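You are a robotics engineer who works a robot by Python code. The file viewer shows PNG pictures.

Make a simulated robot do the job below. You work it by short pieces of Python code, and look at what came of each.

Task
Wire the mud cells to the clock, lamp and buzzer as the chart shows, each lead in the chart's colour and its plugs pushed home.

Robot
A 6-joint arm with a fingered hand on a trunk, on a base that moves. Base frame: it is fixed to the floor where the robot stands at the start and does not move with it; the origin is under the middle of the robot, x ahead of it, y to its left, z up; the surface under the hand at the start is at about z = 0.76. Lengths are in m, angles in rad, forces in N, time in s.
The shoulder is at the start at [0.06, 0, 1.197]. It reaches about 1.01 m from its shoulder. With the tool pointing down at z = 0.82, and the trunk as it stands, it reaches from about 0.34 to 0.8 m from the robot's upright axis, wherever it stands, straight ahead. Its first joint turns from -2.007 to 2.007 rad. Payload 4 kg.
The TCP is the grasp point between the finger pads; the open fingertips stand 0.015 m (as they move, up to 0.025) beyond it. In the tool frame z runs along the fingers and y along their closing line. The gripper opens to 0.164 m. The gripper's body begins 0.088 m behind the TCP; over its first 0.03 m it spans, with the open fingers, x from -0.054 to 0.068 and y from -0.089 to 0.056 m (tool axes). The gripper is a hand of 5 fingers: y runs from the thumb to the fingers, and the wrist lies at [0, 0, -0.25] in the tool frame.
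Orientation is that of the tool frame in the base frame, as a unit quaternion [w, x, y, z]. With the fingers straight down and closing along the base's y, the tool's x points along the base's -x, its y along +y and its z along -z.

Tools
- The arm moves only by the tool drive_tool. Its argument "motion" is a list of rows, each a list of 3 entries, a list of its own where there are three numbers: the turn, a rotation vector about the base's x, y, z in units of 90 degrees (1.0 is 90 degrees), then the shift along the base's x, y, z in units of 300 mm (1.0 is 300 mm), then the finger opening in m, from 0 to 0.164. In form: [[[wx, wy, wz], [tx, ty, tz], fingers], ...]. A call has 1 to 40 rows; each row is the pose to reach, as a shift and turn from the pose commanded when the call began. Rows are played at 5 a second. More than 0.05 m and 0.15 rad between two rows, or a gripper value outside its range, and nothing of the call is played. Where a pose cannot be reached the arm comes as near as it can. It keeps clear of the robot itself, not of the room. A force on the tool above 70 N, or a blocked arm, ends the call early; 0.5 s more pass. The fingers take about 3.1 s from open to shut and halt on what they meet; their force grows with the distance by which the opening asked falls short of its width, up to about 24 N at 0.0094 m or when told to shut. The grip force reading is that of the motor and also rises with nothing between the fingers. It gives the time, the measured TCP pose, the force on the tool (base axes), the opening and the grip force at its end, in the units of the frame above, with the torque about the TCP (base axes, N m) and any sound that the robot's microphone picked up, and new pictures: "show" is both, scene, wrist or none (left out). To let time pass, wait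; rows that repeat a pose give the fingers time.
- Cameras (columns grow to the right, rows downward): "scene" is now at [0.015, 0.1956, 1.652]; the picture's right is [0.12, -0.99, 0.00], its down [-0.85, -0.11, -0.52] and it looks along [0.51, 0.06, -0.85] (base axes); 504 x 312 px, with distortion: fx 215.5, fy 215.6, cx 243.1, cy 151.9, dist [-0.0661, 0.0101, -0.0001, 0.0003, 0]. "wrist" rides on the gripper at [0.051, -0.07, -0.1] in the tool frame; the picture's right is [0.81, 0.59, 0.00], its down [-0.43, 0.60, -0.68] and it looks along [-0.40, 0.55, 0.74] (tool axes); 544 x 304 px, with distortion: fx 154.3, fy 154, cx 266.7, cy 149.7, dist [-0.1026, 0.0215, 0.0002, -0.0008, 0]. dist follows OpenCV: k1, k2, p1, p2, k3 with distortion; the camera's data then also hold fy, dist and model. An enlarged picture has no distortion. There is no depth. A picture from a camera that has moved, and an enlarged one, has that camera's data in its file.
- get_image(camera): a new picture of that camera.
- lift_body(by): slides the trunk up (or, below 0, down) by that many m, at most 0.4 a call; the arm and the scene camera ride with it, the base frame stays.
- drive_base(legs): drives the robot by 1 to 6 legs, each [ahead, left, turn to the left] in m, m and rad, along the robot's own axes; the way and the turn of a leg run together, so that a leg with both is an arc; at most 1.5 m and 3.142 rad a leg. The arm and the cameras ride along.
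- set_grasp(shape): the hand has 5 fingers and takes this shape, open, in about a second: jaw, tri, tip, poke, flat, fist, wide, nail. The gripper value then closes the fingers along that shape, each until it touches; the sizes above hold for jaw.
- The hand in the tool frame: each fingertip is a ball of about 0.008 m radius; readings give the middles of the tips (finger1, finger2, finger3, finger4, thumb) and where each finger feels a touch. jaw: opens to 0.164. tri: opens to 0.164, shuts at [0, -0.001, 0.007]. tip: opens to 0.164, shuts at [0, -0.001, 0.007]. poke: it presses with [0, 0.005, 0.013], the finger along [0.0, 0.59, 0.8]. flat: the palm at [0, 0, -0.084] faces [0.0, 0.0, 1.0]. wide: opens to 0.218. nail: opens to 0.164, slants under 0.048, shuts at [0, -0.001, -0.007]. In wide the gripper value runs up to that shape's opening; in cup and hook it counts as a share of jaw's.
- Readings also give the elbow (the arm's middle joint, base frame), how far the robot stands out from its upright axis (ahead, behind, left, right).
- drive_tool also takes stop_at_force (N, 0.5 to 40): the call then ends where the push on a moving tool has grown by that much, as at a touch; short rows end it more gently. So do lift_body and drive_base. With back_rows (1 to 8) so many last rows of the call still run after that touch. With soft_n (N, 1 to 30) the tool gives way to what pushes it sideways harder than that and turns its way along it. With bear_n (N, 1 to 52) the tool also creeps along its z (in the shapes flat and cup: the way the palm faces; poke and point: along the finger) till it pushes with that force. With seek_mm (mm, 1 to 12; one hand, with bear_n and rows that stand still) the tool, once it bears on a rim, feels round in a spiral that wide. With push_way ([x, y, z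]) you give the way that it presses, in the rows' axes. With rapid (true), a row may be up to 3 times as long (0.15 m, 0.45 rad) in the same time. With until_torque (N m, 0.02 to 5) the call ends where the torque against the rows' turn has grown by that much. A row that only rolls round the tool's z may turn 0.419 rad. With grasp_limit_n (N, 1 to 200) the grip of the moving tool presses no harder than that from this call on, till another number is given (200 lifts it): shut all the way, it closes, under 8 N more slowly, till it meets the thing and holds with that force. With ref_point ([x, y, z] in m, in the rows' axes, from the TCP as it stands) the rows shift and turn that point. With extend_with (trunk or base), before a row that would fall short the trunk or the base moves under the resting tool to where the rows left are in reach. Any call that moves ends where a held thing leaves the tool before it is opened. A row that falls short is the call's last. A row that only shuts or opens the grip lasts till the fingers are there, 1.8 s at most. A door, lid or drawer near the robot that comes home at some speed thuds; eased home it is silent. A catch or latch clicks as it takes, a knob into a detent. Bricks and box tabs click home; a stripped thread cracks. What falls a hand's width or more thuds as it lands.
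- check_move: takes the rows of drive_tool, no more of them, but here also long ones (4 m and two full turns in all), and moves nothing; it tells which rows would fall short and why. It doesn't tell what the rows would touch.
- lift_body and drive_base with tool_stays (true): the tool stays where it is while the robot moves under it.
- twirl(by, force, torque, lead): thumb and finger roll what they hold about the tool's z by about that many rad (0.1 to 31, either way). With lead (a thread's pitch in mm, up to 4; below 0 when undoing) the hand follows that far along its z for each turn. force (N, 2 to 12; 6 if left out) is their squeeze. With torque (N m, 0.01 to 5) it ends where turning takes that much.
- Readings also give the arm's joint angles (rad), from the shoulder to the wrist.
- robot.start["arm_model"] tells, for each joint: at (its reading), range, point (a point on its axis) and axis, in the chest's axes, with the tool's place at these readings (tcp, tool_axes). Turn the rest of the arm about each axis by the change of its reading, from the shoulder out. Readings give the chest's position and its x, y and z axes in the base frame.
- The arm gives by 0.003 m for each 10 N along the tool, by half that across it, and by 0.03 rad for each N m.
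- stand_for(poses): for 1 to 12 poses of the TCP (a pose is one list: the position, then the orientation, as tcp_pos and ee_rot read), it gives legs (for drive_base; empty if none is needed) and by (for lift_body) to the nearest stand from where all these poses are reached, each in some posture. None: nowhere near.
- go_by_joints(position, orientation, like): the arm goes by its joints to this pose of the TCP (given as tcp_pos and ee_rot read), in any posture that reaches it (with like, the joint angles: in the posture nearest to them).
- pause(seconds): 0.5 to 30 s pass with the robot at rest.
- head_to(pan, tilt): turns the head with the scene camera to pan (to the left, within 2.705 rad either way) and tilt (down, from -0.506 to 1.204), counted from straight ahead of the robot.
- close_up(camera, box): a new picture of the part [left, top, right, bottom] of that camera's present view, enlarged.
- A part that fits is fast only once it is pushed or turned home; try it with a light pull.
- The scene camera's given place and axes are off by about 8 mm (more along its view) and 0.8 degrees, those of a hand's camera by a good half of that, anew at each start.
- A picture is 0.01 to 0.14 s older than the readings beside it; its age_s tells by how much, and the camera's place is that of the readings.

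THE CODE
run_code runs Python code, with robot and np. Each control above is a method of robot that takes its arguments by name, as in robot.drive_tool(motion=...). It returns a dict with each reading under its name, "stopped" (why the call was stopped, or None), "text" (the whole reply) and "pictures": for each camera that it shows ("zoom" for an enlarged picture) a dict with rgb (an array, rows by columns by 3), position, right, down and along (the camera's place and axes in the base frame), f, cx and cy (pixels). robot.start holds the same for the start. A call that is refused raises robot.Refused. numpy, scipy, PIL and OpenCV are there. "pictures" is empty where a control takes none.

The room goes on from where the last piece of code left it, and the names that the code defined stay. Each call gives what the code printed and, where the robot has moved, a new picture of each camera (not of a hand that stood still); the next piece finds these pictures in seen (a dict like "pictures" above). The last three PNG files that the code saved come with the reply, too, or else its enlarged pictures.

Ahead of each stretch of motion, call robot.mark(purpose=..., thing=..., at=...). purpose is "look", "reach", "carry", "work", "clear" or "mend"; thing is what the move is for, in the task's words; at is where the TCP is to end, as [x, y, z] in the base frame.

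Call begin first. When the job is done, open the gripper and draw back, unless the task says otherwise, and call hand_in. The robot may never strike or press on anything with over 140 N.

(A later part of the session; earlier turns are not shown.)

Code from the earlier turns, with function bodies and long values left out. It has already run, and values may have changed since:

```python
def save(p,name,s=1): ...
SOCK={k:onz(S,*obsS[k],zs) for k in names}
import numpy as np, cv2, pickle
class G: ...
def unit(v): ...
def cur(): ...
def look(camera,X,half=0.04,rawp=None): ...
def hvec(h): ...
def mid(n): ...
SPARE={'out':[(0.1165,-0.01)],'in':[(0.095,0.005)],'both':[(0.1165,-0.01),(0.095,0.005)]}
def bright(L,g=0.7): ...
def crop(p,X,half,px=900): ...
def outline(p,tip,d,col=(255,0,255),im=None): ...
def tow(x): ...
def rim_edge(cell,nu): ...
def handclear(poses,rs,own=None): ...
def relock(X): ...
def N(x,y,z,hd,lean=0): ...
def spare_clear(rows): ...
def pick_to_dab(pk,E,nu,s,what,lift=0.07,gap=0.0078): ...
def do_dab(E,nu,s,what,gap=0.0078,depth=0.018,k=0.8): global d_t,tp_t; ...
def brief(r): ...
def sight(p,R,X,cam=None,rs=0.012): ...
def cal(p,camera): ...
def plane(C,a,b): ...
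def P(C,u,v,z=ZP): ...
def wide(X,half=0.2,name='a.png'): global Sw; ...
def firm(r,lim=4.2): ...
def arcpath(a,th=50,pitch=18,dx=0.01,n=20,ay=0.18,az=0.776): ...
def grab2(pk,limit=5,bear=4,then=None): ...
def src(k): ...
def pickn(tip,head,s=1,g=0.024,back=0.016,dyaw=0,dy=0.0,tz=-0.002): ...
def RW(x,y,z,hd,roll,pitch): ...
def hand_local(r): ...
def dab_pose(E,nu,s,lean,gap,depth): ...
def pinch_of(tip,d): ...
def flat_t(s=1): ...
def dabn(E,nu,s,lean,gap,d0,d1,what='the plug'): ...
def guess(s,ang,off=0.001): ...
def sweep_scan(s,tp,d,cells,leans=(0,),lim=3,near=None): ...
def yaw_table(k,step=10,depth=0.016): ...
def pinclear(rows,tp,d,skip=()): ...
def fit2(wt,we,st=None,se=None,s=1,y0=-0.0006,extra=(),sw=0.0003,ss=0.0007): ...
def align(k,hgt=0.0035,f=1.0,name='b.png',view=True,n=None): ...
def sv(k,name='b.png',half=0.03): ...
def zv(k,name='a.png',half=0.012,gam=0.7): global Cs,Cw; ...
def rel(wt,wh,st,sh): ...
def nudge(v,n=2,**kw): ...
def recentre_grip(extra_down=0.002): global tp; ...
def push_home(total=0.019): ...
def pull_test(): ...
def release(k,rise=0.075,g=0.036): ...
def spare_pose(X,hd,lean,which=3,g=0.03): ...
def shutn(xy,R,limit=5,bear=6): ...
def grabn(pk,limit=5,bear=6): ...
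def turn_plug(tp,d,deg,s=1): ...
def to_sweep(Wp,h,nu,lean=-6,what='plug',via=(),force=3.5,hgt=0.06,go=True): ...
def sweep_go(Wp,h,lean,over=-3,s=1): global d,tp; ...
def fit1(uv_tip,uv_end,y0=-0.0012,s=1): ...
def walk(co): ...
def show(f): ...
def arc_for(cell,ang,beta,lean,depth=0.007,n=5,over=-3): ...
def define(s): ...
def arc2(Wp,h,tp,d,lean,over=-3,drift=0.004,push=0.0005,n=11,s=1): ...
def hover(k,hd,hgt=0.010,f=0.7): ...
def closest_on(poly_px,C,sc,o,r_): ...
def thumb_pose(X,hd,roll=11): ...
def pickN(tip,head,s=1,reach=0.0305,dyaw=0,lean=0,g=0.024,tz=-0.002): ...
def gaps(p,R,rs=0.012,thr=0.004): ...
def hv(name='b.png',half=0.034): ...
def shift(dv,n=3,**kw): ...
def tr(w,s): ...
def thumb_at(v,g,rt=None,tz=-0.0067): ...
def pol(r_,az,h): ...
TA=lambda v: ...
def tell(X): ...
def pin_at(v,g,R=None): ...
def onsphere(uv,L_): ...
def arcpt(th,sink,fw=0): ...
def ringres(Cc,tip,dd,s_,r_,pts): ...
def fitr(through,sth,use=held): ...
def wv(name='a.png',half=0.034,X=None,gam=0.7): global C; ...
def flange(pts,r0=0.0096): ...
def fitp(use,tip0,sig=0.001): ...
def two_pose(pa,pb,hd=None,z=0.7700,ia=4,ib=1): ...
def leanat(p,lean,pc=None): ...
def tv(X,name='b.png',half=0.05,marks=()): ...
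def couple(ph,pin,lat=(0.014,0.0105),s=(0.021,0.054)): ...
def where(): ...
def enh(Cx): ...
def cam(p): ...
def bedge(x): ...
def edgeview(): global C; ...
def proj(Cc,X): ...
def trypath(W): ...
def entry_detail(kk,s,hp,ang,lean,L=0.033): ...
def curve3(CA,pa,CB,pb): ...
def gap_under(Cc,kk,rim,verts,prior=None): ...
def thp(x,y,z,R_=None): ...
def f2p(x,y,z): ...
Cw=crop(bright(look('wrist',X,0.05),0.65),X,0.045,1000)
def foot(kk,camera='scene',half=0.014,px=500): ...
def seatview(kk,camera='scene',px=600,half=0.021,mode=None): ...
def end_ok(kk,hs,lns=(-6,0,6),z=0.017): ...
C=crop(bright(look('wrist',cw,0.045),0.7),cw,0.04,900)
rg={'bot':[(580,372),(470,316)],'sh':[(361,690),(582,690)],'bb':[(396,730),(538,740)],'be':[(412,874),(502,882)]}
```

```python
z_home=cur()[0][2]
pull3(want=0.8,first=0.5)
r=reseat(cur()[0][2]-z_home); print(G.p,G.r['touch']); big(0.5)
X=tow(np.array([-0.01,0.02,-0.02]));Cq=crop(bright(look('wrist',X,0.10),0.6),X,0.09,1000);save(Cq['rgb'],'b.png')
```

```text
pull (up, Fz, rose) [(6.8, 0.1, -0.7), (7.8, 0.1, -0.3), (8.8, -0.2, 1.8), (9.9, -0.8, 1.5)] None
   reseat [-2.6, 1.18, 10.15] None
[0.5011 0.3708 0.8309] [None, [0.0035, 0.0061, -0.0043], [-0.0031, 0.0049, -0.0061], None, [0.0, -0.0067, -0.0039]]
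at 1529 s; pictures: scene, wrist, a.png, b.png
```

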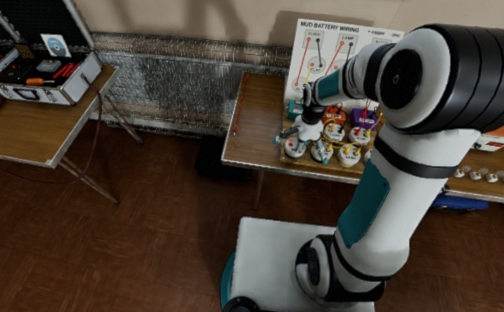

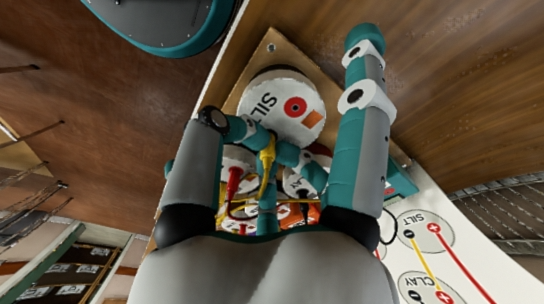

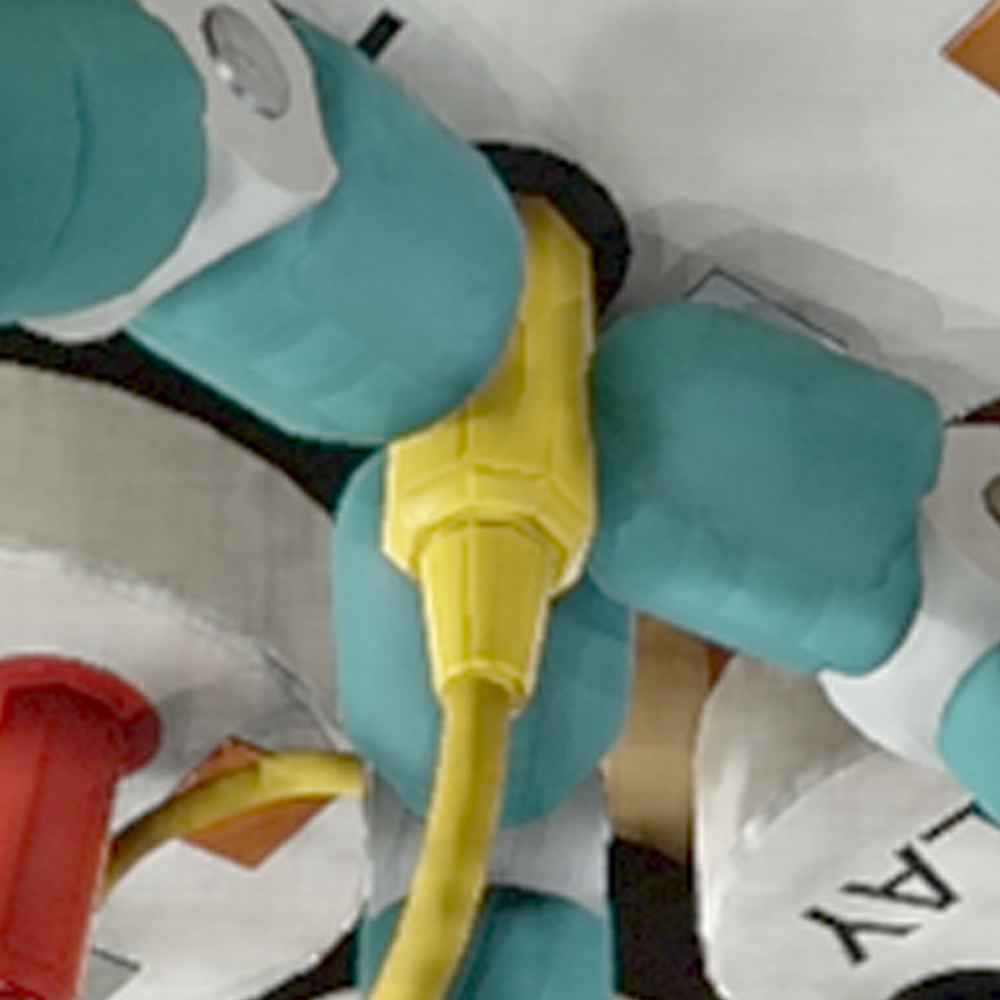

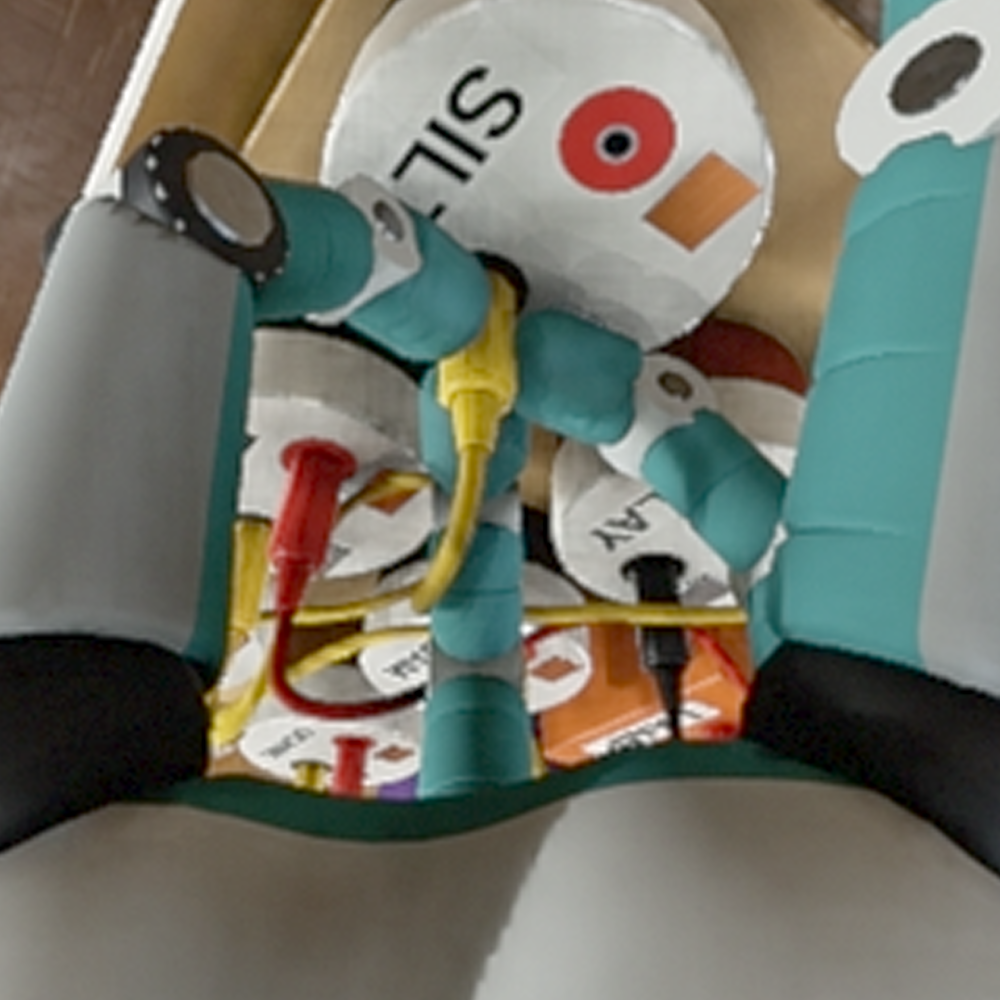

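```python
leave([(0,0.001,0.03),(0.0,0.004,0.07),(0.004,0.02,0.12,74)],g=0.028)
wide(np.array([0.6,0.39,0.83]),0.14,'a.png')
```

```text
[(23.1, 'plug PEAT+', 'fin2', 0), (32.0, 'SILT', 'tip1', 0), (40.3, 'PEAT', 'tip2', 0)]
1535.9  tcp [0.5052, 0.3907, 0.9484] F [0.7, 0.5, 0.4] gap 0.0279 0.0 touch None  j [-0.1, 0.1, 2.06, 0.0, 0.98, 0.38]
    off target mm [ 1.4 -0.2  0.4] deg [ 0.05 -0.25 -0.01]
at 1536 s; pictures: scene, wrist, a.png
```

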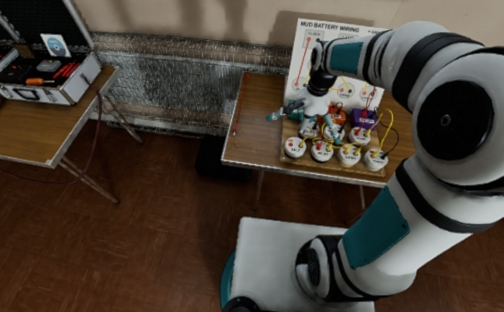

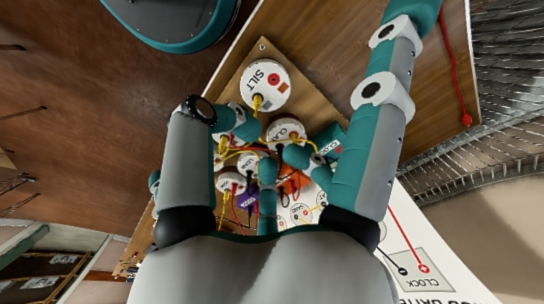

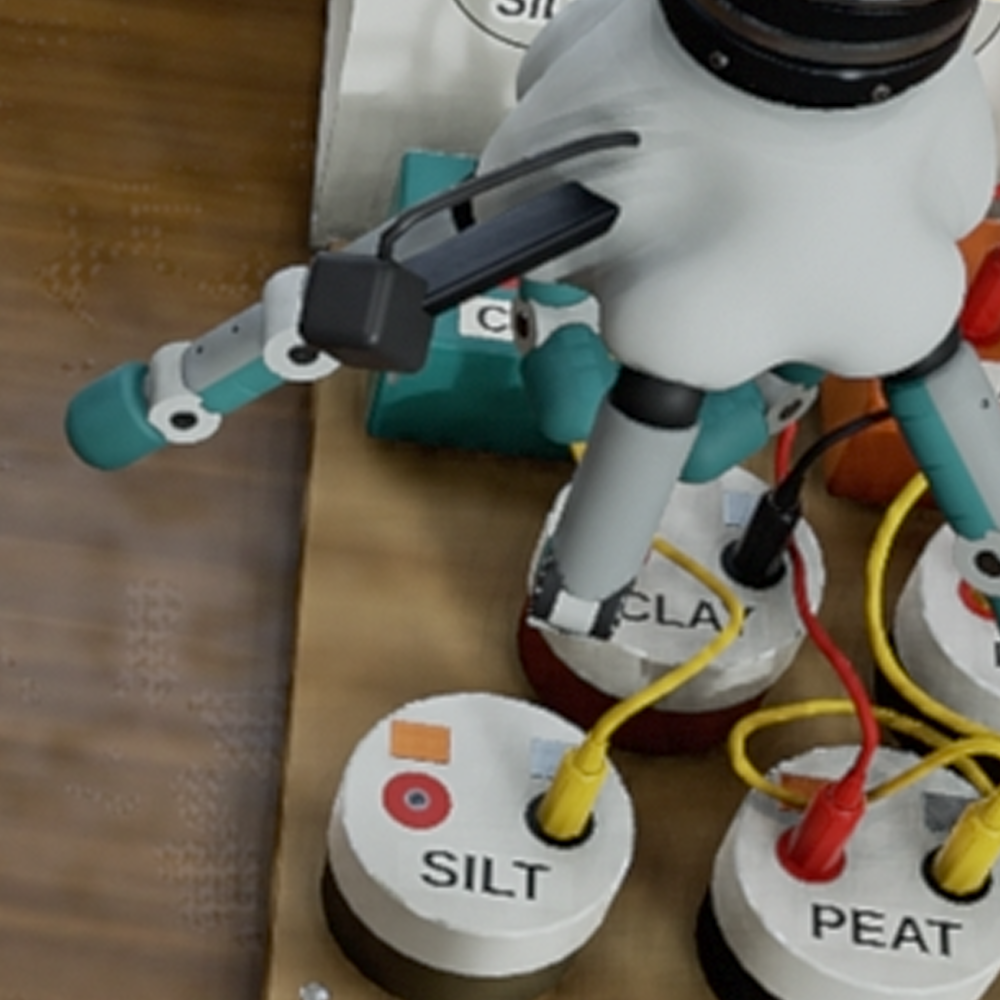

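```python
save(np.hstack([seatview('SILT-'),seatview('PEAT+')]),'b.png')
print(SPARE, mid('CLOCK'), SOCK['CLOCK+'])
def scan(cell,nus,E=None,need=-2.5,ang=44):
    G.spare='now';o=[]
    for nu in nus:
        best=None
        for ln in (12,16,20,24):
            for dH in (-5,0,5,11,18):
                P_=dab3(cell,nu,ln,ang=ang,dH=dH,n=2,E=E)
                w=handclear(P_[-1:],0.012,cell)
                if best is None or w[0]>best[0]: best=w+(ln,dH)
        if best[0]>=need: o.append('%d: %.0f(%s/%s l%d d%d)'%(nu,best[0],best[1].replace('plug ','p'),best[2],best[3],best[4]))
    print(cell,' | '.join(o))
G.s=1
print('SILT+ free');scan('SILT',range(-20,220,10))
G.done.append('SILT+')
print('SILT+ seated');scan('SILT',range(-20,220,10));scan('CLAY',range(40,180,10))
Ec=mid('CLOCK')+np.array([0.0062-0.0385,0.0498,0.001]);print(Ec)
scan('CLOCK',range(80,170,10),E=Ec)
G.done.remove('SILT+')
```

```text
{'out': [(0.1165, -0.01)], 'in': [(0.101, 0.002)], 'both': [(0.1175, -0.01), (0.101, 0.002)], 'now': [(0.1005, -0.0015)], 'hard': [(0.094, 0.004)]} [0.6978 0.3689 0.821 ] [0.6986 0.3878 0.821 ]
SILT+ free
SILT 10: -1(SILT/spare3 l16 d18) | 20: -0(SILT/spare3 l16 d11) | 30: -0(SILT/spare3 l16 d11) | 40: -0(SILT/spare3 l16 d11) | 50: -0(SILT/spare3 l16 d11) | 60: -0(SILT/spare3 l16 d11) | 70: -0(SILT/spare3 l16 d11) | 80: -0(SILT/spare3 l16 d11) | 90: -1(SILT/fin2 l12 d5) | 100: -1(SILT/fin2 l12 d5) | 170: -2(pSILT-/spare3 l24 d18) | 180: -1(pSILT-/spare3 l24 d18) | 190: -0(table/spare0 l24 d18) | 200: -1(PEAT/fin4 l16 d18)
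SILT+ seated
SILT 10: -1(SILT/spare3 l16 d18) | 20: -1(SILT/spare3 l16 d18) | 30: -1(pSILT+/spare3 l16 d11) | 40: -0(pSILT+/spare3 l16 d11) | 50: -0(SILT/spare3 l16 d11) | 60: -0(SILT/spare3 l16 d11) | 70: -0(SILT/spare3 l16 d11) | 80: -0(SILT/spare3 l16 d11) | 90: -1(SILT/fin2 l12 d5) | 100: -1(SILT/fin2 l12 d5) | 170: -2(pSILT-/spare3 l24 d18) | 180: -1(pSILT-/spare3 l24 d18) | 190: -0(table/spare0 l24 d18) | 200: -1(PEAT/fin4 l16 d18)
CLAY 70: -1(CLOCK/fin1 l16 d11) | 80: -0(CLAY/spare3 l16 d11) | 90: -1(CLAY/fin2 l12 d5)
[0.6655 0.4187 0.822 ]
CLOCK
at 1536 s; pictures: b.png
```

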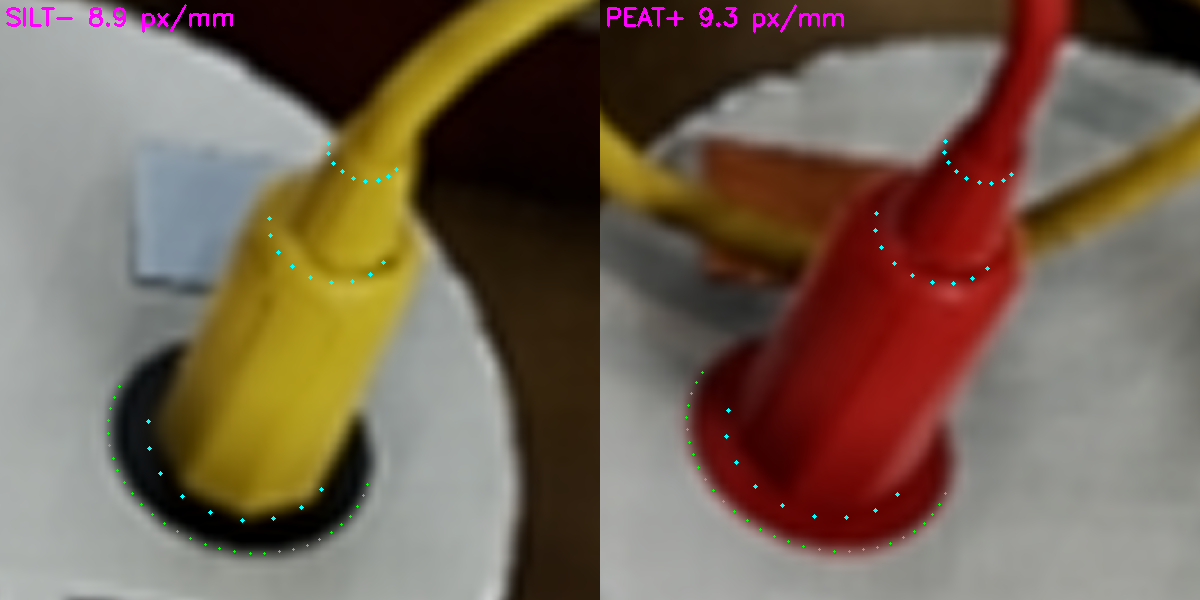

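```python
approach((0.559,0.639,0.7665),177.5,[((0.525,0.47,0.958),108),((0.565,0.58,0.915),157)],'red lead, near plug',s=1,reach=0.031,va=0.145)
wide(np.array([0.6,0.37,0.84]),0.14,'a.png')
```

```text
17 0.0 [0.04, 0.07, 0.05, 0.0, 0.04, 0.11] (np.float64(0.82), np.float64(1.01)) (np.float64(-1.01), np.float64(0.34)) [(16.0, 'table', 'tip1', 16), (83.3, 'plug SILT-', 'tip2', 0), (87.5, 'plug CLAY+', 'spare3', 6), (89.6, 'plug PEAT+', 'spare3', 2)] | at the pick: t/spare0 2.2,t/fin1 5.2,t/tip1 0.0,t/fin2 5.2,t/tip2 0.0,t/spare3 2.2,t/fin4 5.2,t/tip4 0.0
1539.8  tcp [0.5914, 0.6393, 0.778] F [0.3, 0.3, 0.6] gap 0.0263 0.0 touch None  j [-0.51, 0.75, 1.56, 0.01, 0.83, -1.02]
    off target mm [1.4 0.5 0.8] deg [ 0.35  0.45 -0.02]
at 1540 s; pictures: scene, wrist, b.png, a.png
```

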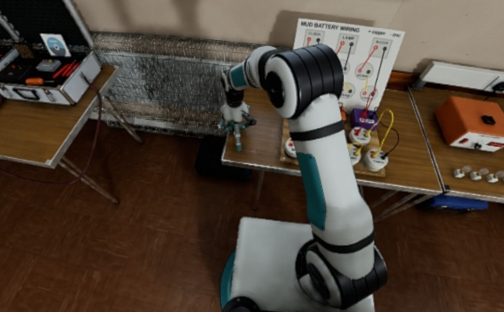

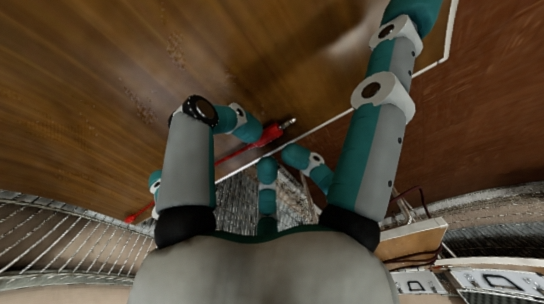

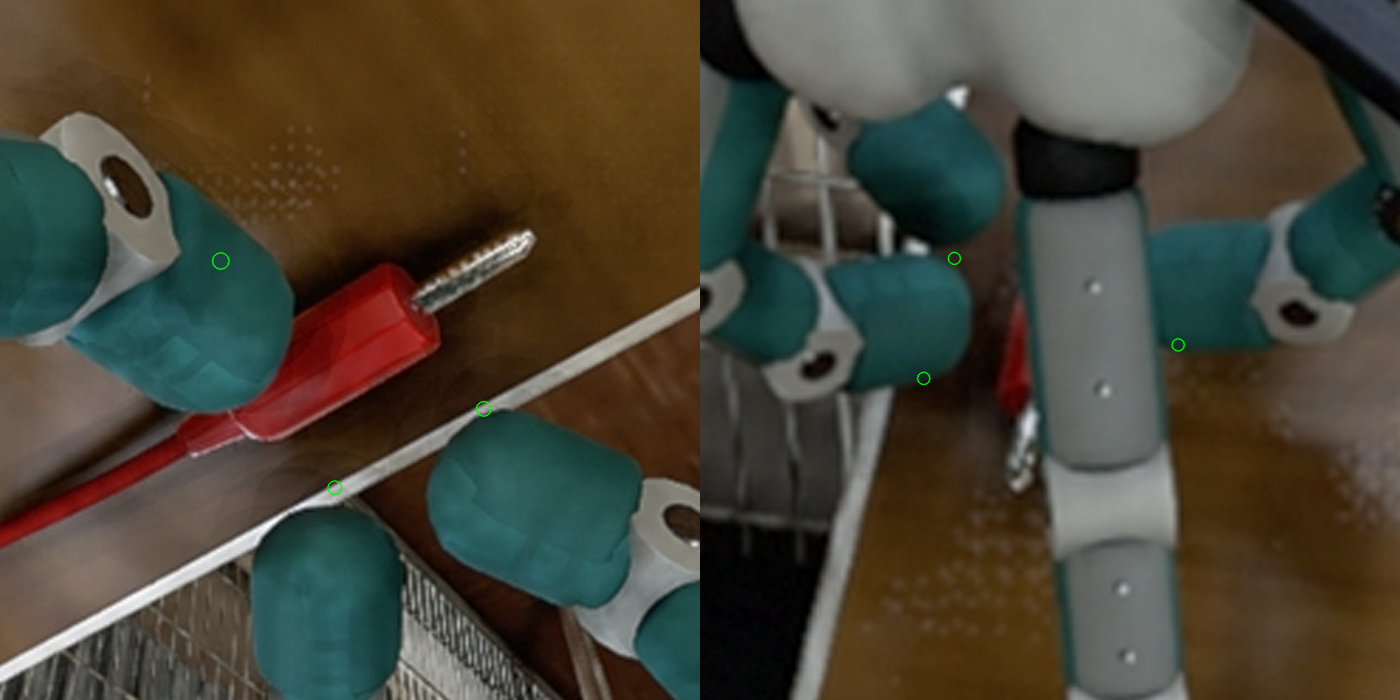

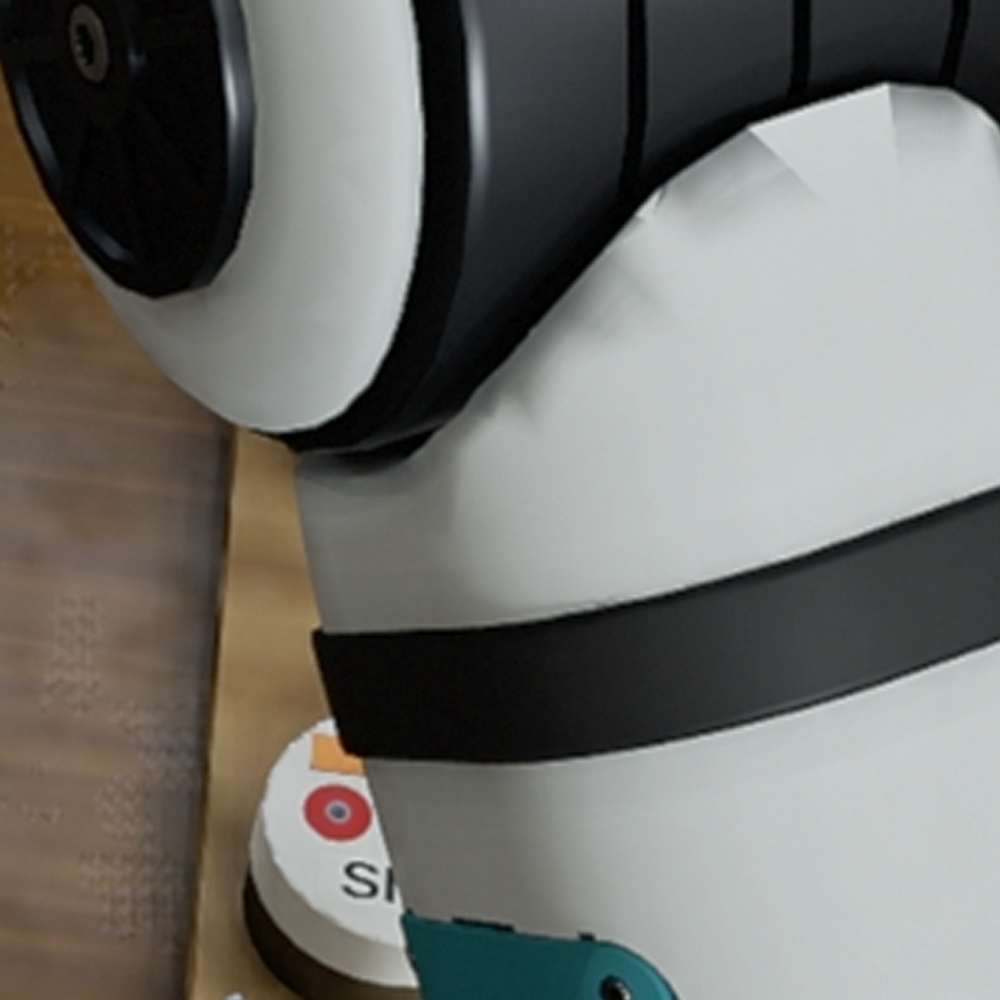

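```python
print(P(Cw,600,342,0.7605),P(Cw,200,548,0.7605))
take((535,236),(182,442),reach=0.032); wv('a.png')
```

```text
[0.5627 0.6619 0.7605] [0.6322 0.6574 0.7605]
{'wt': [0.5598, 0.6388, 0.7664], 'we': [0.615, 0.6359, 0.7664]}
tip [0.5598 0.6388 0.7664] head 177.1 length 0.0553
   shift [  0.4  -1.  -16.8] turn -0.4
   pressed [0.7675 0.7686 0.7686] [-0.27, -0.31, 2.94] [None, [0.0117, 0.0173, -0.0009], [-0.0126, 0.017, 0.0001], None, [0.0001, -0.0209, -0.0002]]
   shut 1543.2 gap 0.0102 5.4 z [0.7697 0.7671 0.7661 0.7713 0.766 ] [None, [0.0078, 0.0087, -0.0023], [-0.008, 0.0084, -0.003], None, [0.0, -0.0093, -0.0043]] [-0.38, 0.53, 4.4]
   eased 1544.5 gap 0.0122 force 4.8 [[0.0072, 0.0049, -0.0082], [-0.0081, 0.0048, -0.0081], [-0.0005, -0.0075, -0.0076]] GOOD
at 1545 s; pictures: scene, wrist, a.png
```

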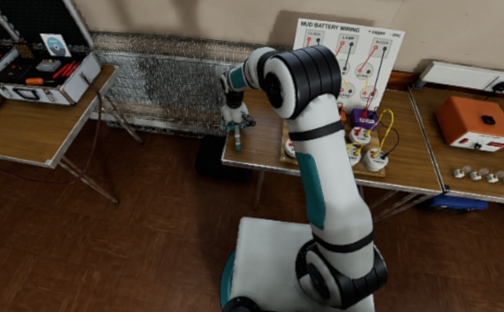

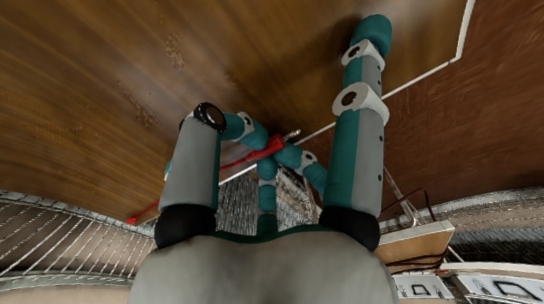

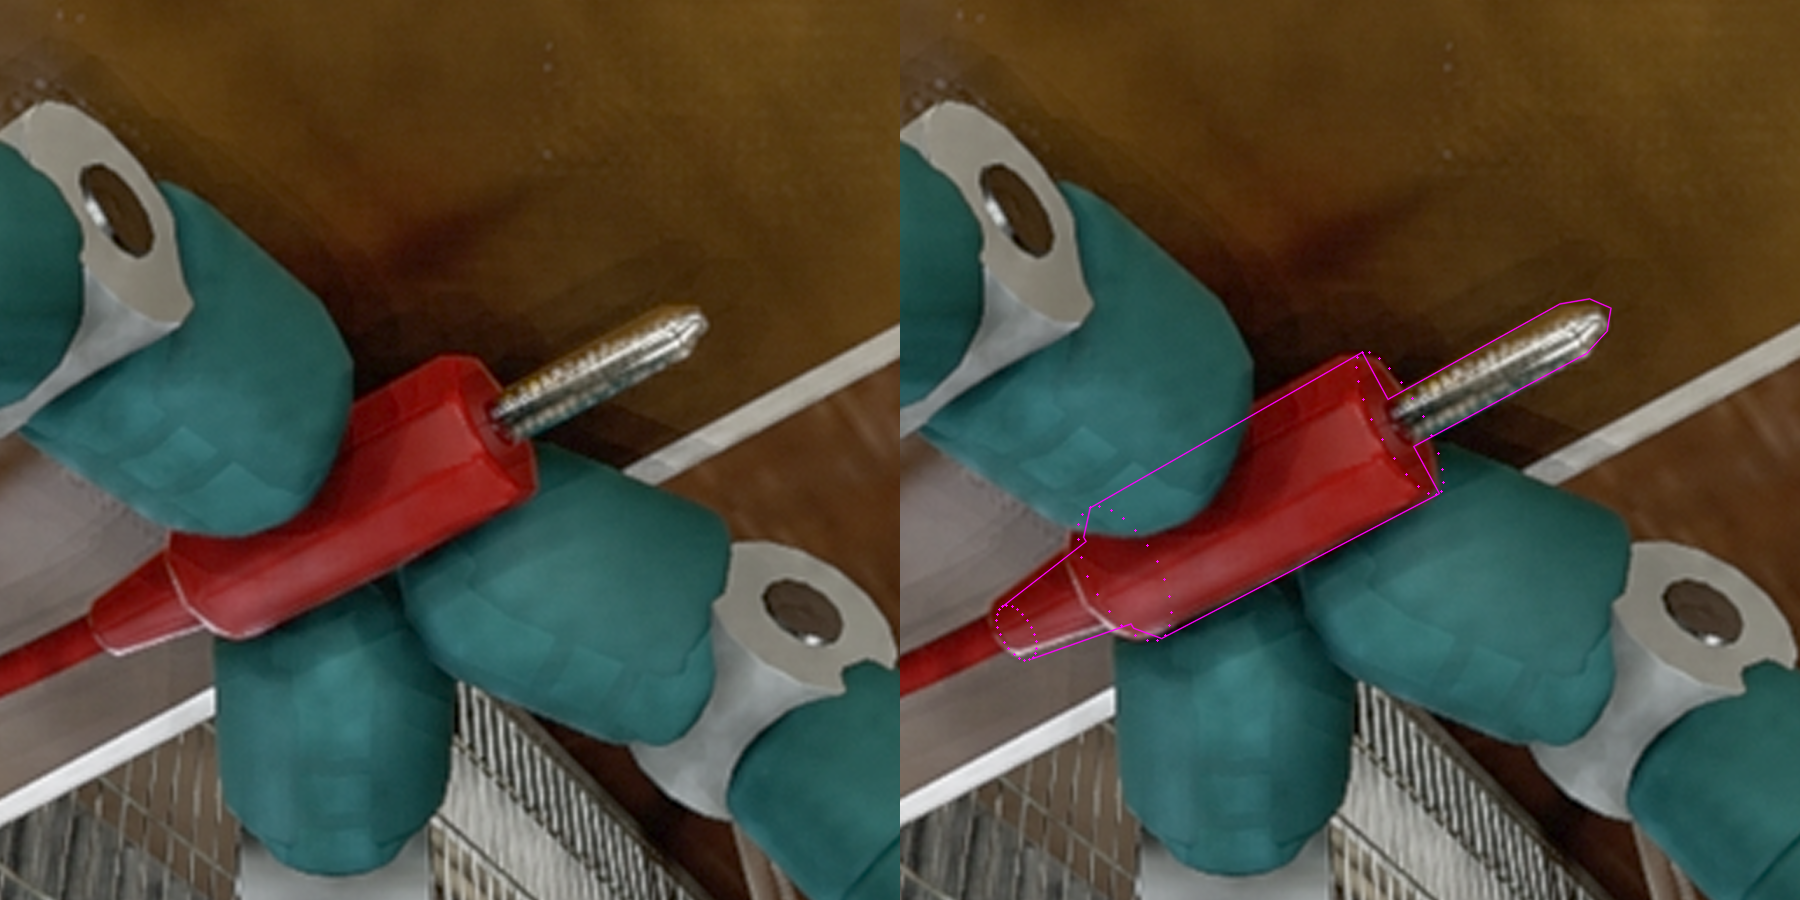

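```python
tp,d=fitR({'bot':[(443,356),(538,484)],'sh':[(170,535),(255,635)],'be':[(90,614),(120,655)]},pts=[(0,(706,317))])
k='SILT+'
G.spare='now'
for nu in (65,70,75,80):
    DP=dab3('SILT',nu,16.5,ang=48,A=0.0205,dH=11);print(nu,gaps(*DP[-1][:2],thr=0.012))
to_rim('SILT',75,[((0.565,0.61,0.83),168,3),((0.52,0.555,0.865),128,8),((0.508,0.505,0.868),93,14)],'red plug',lean=16.5,dH=11,A=0.0215,ang=47,vl=0.024)
```

```text
tip [ 0.0326 -0.0009 -0.0049] down -0.8 side 0.7 pinch [ 0.0001 -0.0013 -0.0045] reach 0.0325 offs 3.3 rms 1.26 tips [np.float64(0.0122), np.float64(0.0127), np.float64(0.0119)]
65 table/spare0 0.1,SILT/fin2 -0.1,SILT/tip2 -1.0,SILT/spare3 0.6,SILT/fin4 8.7,SILT/tip4 3.1,plug S/spare3 5.2
70 table/spare0 0.1,SILT/fin2 -0.1,SILT/tip2 -1.0,SILT/spare3 0.6,SILT/fin4 8.7,SILT/tip4 3.1,plug S/spare3 3.8
75 table/spare0 0.1,SILT/fin2 -0.1,SILT/tip2 -1.0,SILT/spare3 0.6,SILT/fin4 8.7,SILT/tip4 3.1,plug S/spare3 2.3
80 table/spare0 0.1,SILT/fin2 -0.1,SILT/tip2 -1.0,SILT/spare3 0.6,SILT/fin4 8.7,SILT/tip4 3.1,plug S/spare3 0.9
20 0.0 [0.04, 0.07, 0.08, 0.02, 0.03, 0.12] (np.float64(0.78), np.float64(0.92)) (np.float64(-0.99), np.float64(0.71)) [(5.4, 'plug SILT-', 'spare3', 18), (8.4, 'SILT', 'tip2', 18), (21.7, 'table', 'spare0', 18), (33.9, 'PEAT', 'spare3', 18)] (25.2, 'SILT', 18) | dab: table/spare0 -0.5,SILT/fin2 0.4,SILT/tip2 -0.3,SILT/spare3 -0.2,SILT/tip4 3.8,plug S/spare3 2.6
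1549.0  tcp [0.5154, 0.4494, 0.817] F [0.5, -0.3, 1.1] gap 0.0121 4.5 touch [None, [0.0075, 0.0046, -0.0082], [-0.0077, 0.0044, -0.0088], None, [0.0, -0.0077, -0.0083]]  j [-0.37, 0.45, 2.0, -0.35, 0.84, 0.7]
    off target mm [2.  0.6 0.5] deg [ 0.14 -0.31  0.2 ]
at 1549 s; pictures: scene, wrist, b.png
```

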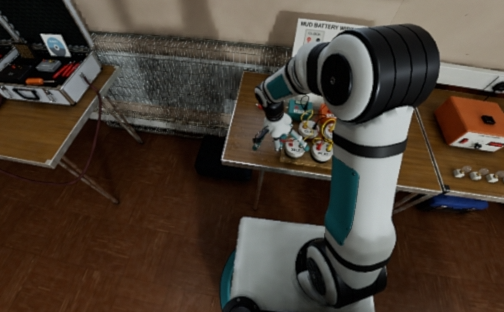

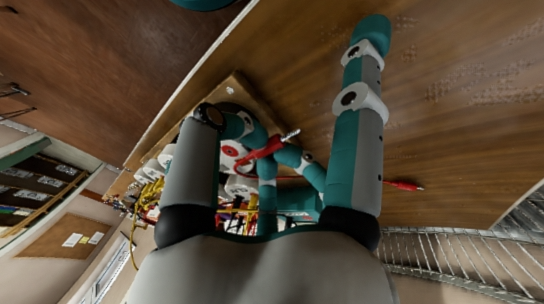

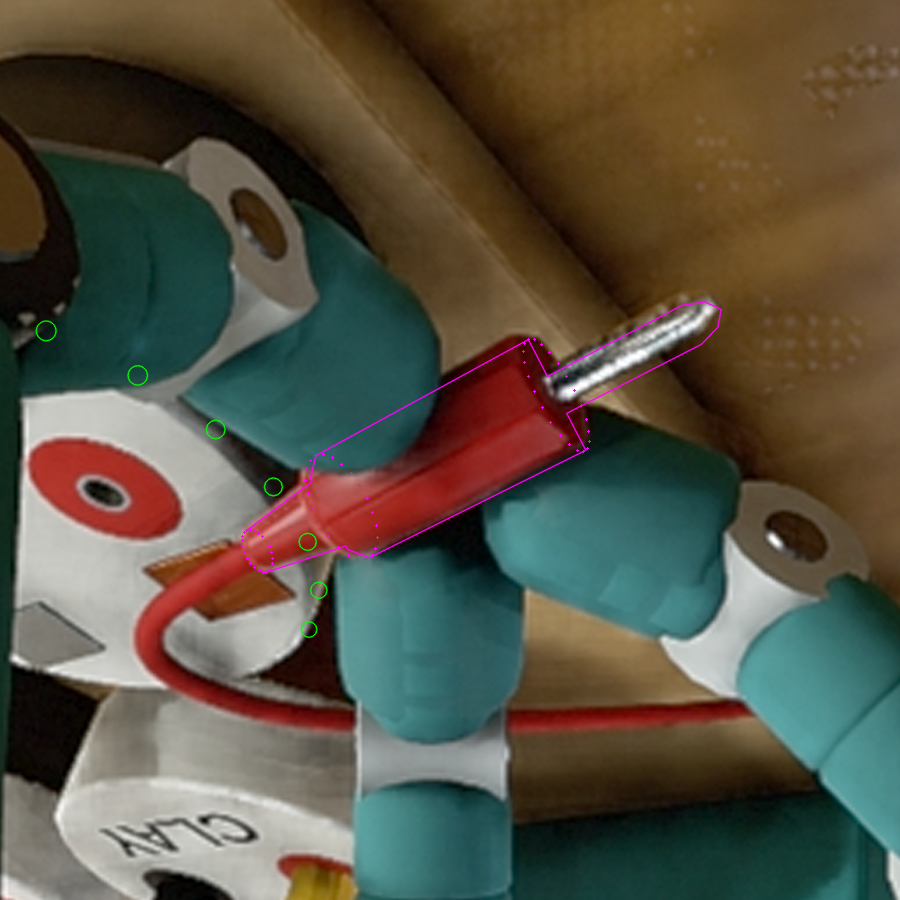

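```python
print(G.tips[[0,3]])
E=rim_edge('SILT',75)+G.ow-0.001*hvec(75)
for an in (44,47):
    DP=dab3('SILT',75,16.5,ang=an,A=0.0197,dH=11,E=E);p_,R_,_=DP[-1];print(p_,p_+R_.apply(G.tips[[0,3]]))
```

```text
[[ 0.0983 -0.0327  0.0006]
 [-0.0961 -0.032   0.0022]]
[0.5126 0.4399 0.7965] [[0.4866 0.536  0.768 ]
 [0.4742 0.3496 0.8217]]
[0.5126 0.4391 0.7958] [[0.4865 0.5352 0.7673]
 [0.4742 0.3488 0.821 ]]
at 1549 s; pictures: none, as the robot has not moved
```

```python
G.dab['lean']=15.5
dab_now(A=0.0197,inward=0.001,ang=47)
```

```text
table/spare0 -0.6,SILT/fin2 -0.8,SILT/tip2 -1.6,SILT/spare3 -0.7,SILT/tip4 2.5,plug S/spare3 1.6
1551.3  tcp [0.5123, 0.4403, 0.7963] F [-0.2, 0.4, 0.9] gap 0.0108 3.1 touch [None, [0.0063, 0.0038, -0.0067], [-0.0132, 0.0103, -0.0105], None, [0.0017, -0.0068, -0.0092]]  j [-0.35, 0.48, 2.02, -0.35, 0.78, 0.68]
    off target mm [1.7 1.4 0.9] deg [ 0.36 -0.07 -0.01]
at 1551 s; pictures: scene, wrist, b.png
```

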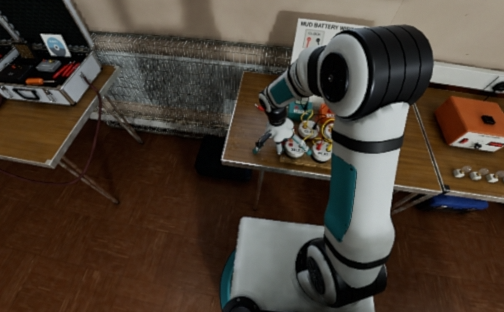

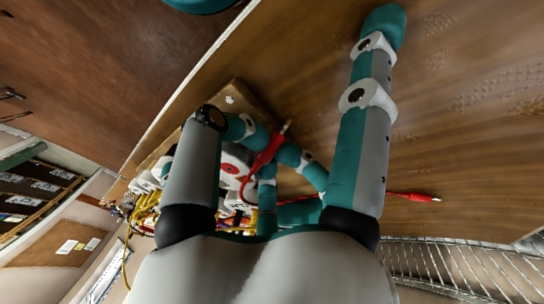

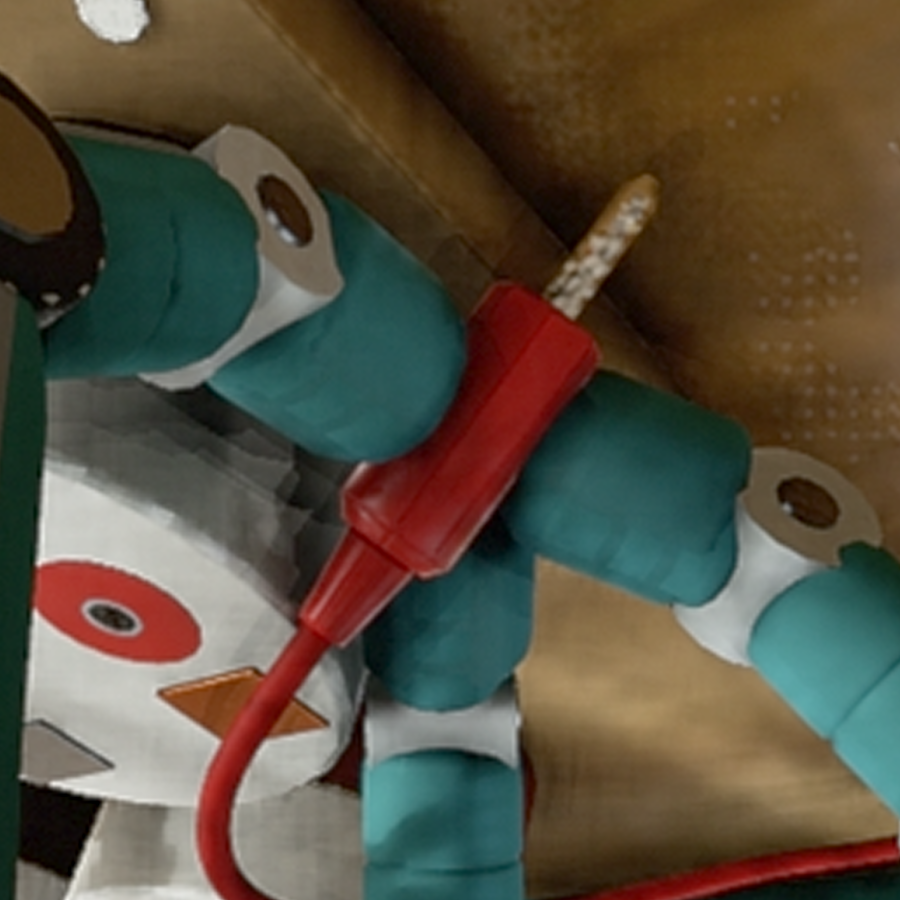

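```python
tp,d=fitR({'bot':[(496,284),(600,354)],'sh':[(343,492),(448,572)],'bb':[(350,528),(414,577)],'be':[(299,619),(343,647)]},pts=[(0,(653,177))])
save(outline(C,tow(tp),G.R.apply(d)),'b.png')
pose_scan((22,29),(85,92,99,106,113))
end_scan(range(58,112,6),(0,4))
```

```text
tip [ 0.0286 -0.0048  0.0115] down 36.8 side -5.4 pinch [ 0.0006 -0.0014 -0.0096] reach 0.0352 offs -1.4 rms 1.46 tips [np.float64(0.0128), np.float64(0.0128), np.float64(0.0106)]
lean 22 slant 58 85(h74): -3 pSILT-/tip2, up 10 pSILT-/tip2, see -5 | 92(h81): 0 pSILT-/tip2, up 12 pSILT-/tip2, see 0 | 99(h88): 4 pSILT-/tip2, up 15 pSILT-/tip2, see 5 | 106(h95): 3 pSILT-/tip4, up 7 pPEAT+/spare3, see 10 | 113(h102): 2 pSILT-/tip4, up 4 pPEAT+/spare3, see 13
lean 29 slant 65 85(h71): -0 pSILT-/tip2, up 10 pSILT-/tip2, see -5 | 92(h78): 2 pSILT-/tip2, up 12 pSILT-/tip2, see -9 | 99(h85): 6 pSILT-/tip2, up 15 SILT/fin1, see -4 | 106(h92): 7 pSILT-/tip4, up 15 SILT/fin1, see 0 | 113(h99): 6 pSILT-/tip4, up 15 SILT/tip1, see 4
58/+0: 0(plug SILT-,fin2) | 58/+4: 1(plug SILT-,fin2) | 64/+0: 4(plug SILT-,fin2) | 64/+4: 4(plug SILT-,fin2) | 70/+0: 7(plug SILT-,fin2) | 70/+4: 7(SILT,tip1) | 76/+0: 8(SILT,tip1) | 76/+4: 7(SILT,tip1) | 82/+0: 4(PEAT,spare3) | 82/+4: 7(SILT,tip1) | 88/+0: -3(PEAT,spare3) | 88/+4: 2(PEAT,spare3) | 94/+0: -4(PEAT,spare3) | 94/+4: 2(PEAT,spare3) | 100/+0: -4(PEAT,spare3) | 100/+4: -3(plug PEAT+,spare3) | 106/+0: -6(plug PEAT+,spare3) | 106/+4: -6(plug PEAT+,spare3)
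at 1551 s; pictures: b.png
```

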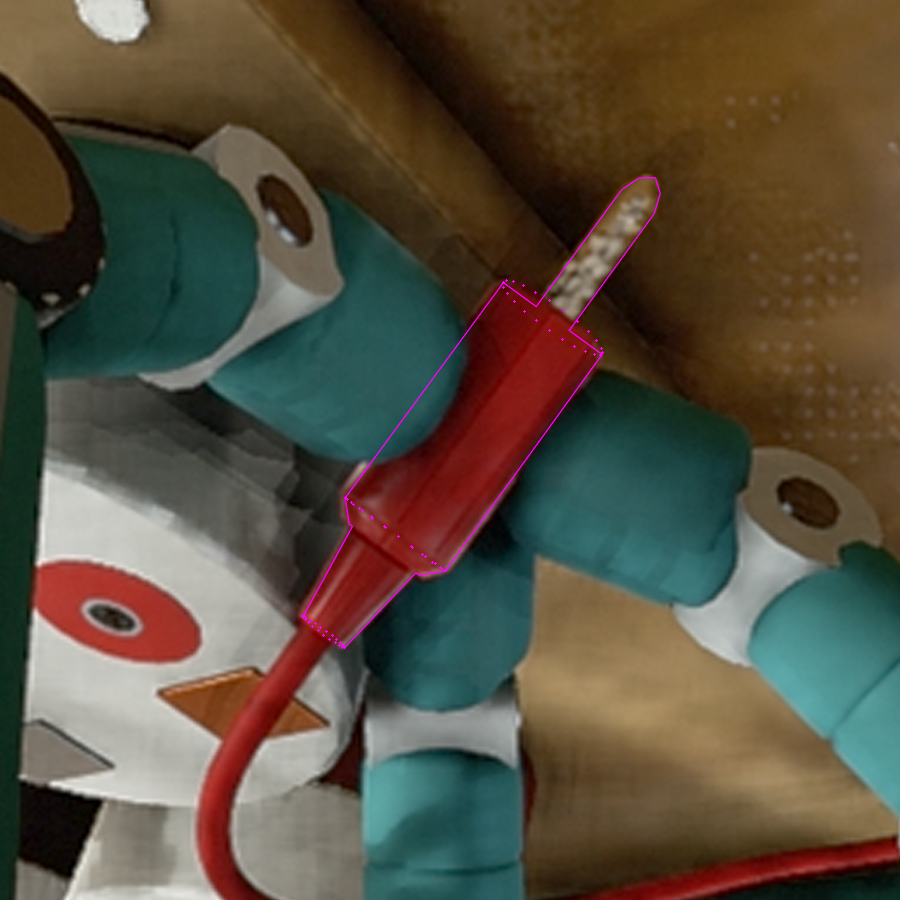

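```python
to_hole2(108,28,[((0.512,0.432,0.868),90,24)],'red plug to SILT+',h=0.006,out=0.005,rise=0.045,last=((0,0.006,0.014),),vl=0.02)
```

```text
8 0.0 [0.02, 0.04, 0.04, 0.09, 0.06, 0.02] (np.float64(0.8), np.float64(0.99)) (np.float64(0.66), np.float64(0.7)) [(6.2, 'plug SILT-', 'tip4', 4), (22.7, 'plug PEAT+', 'spare3', 4), (23.4, 'SILT', 'fin1', 4), (34.8, 'plug PEAT-', 'spare3', 4)] (27.1, 'SILT', 1) | end:  [0.5085 0.3917 0.8506]
1553.3  tcp [0.5105, 0.3917, 0.8509] F [-0.8, 0.3, 0.3] gap 0.0108 2.8 touch [None, [0.0056, 0.0051, -0.0085], [-0.0045, 0.0059, -0.011], None, [0.001, -0.0072, -0.009]]  j [-0.36, 0.37, 2.08, -0.6, 0.92, 0.69]
    off target mm [ 2.  -0.   0.3] deg [ 0.33 -0.11  0.16]
at 1553 s; pictures: scene, wrist, a.png, b.png
```

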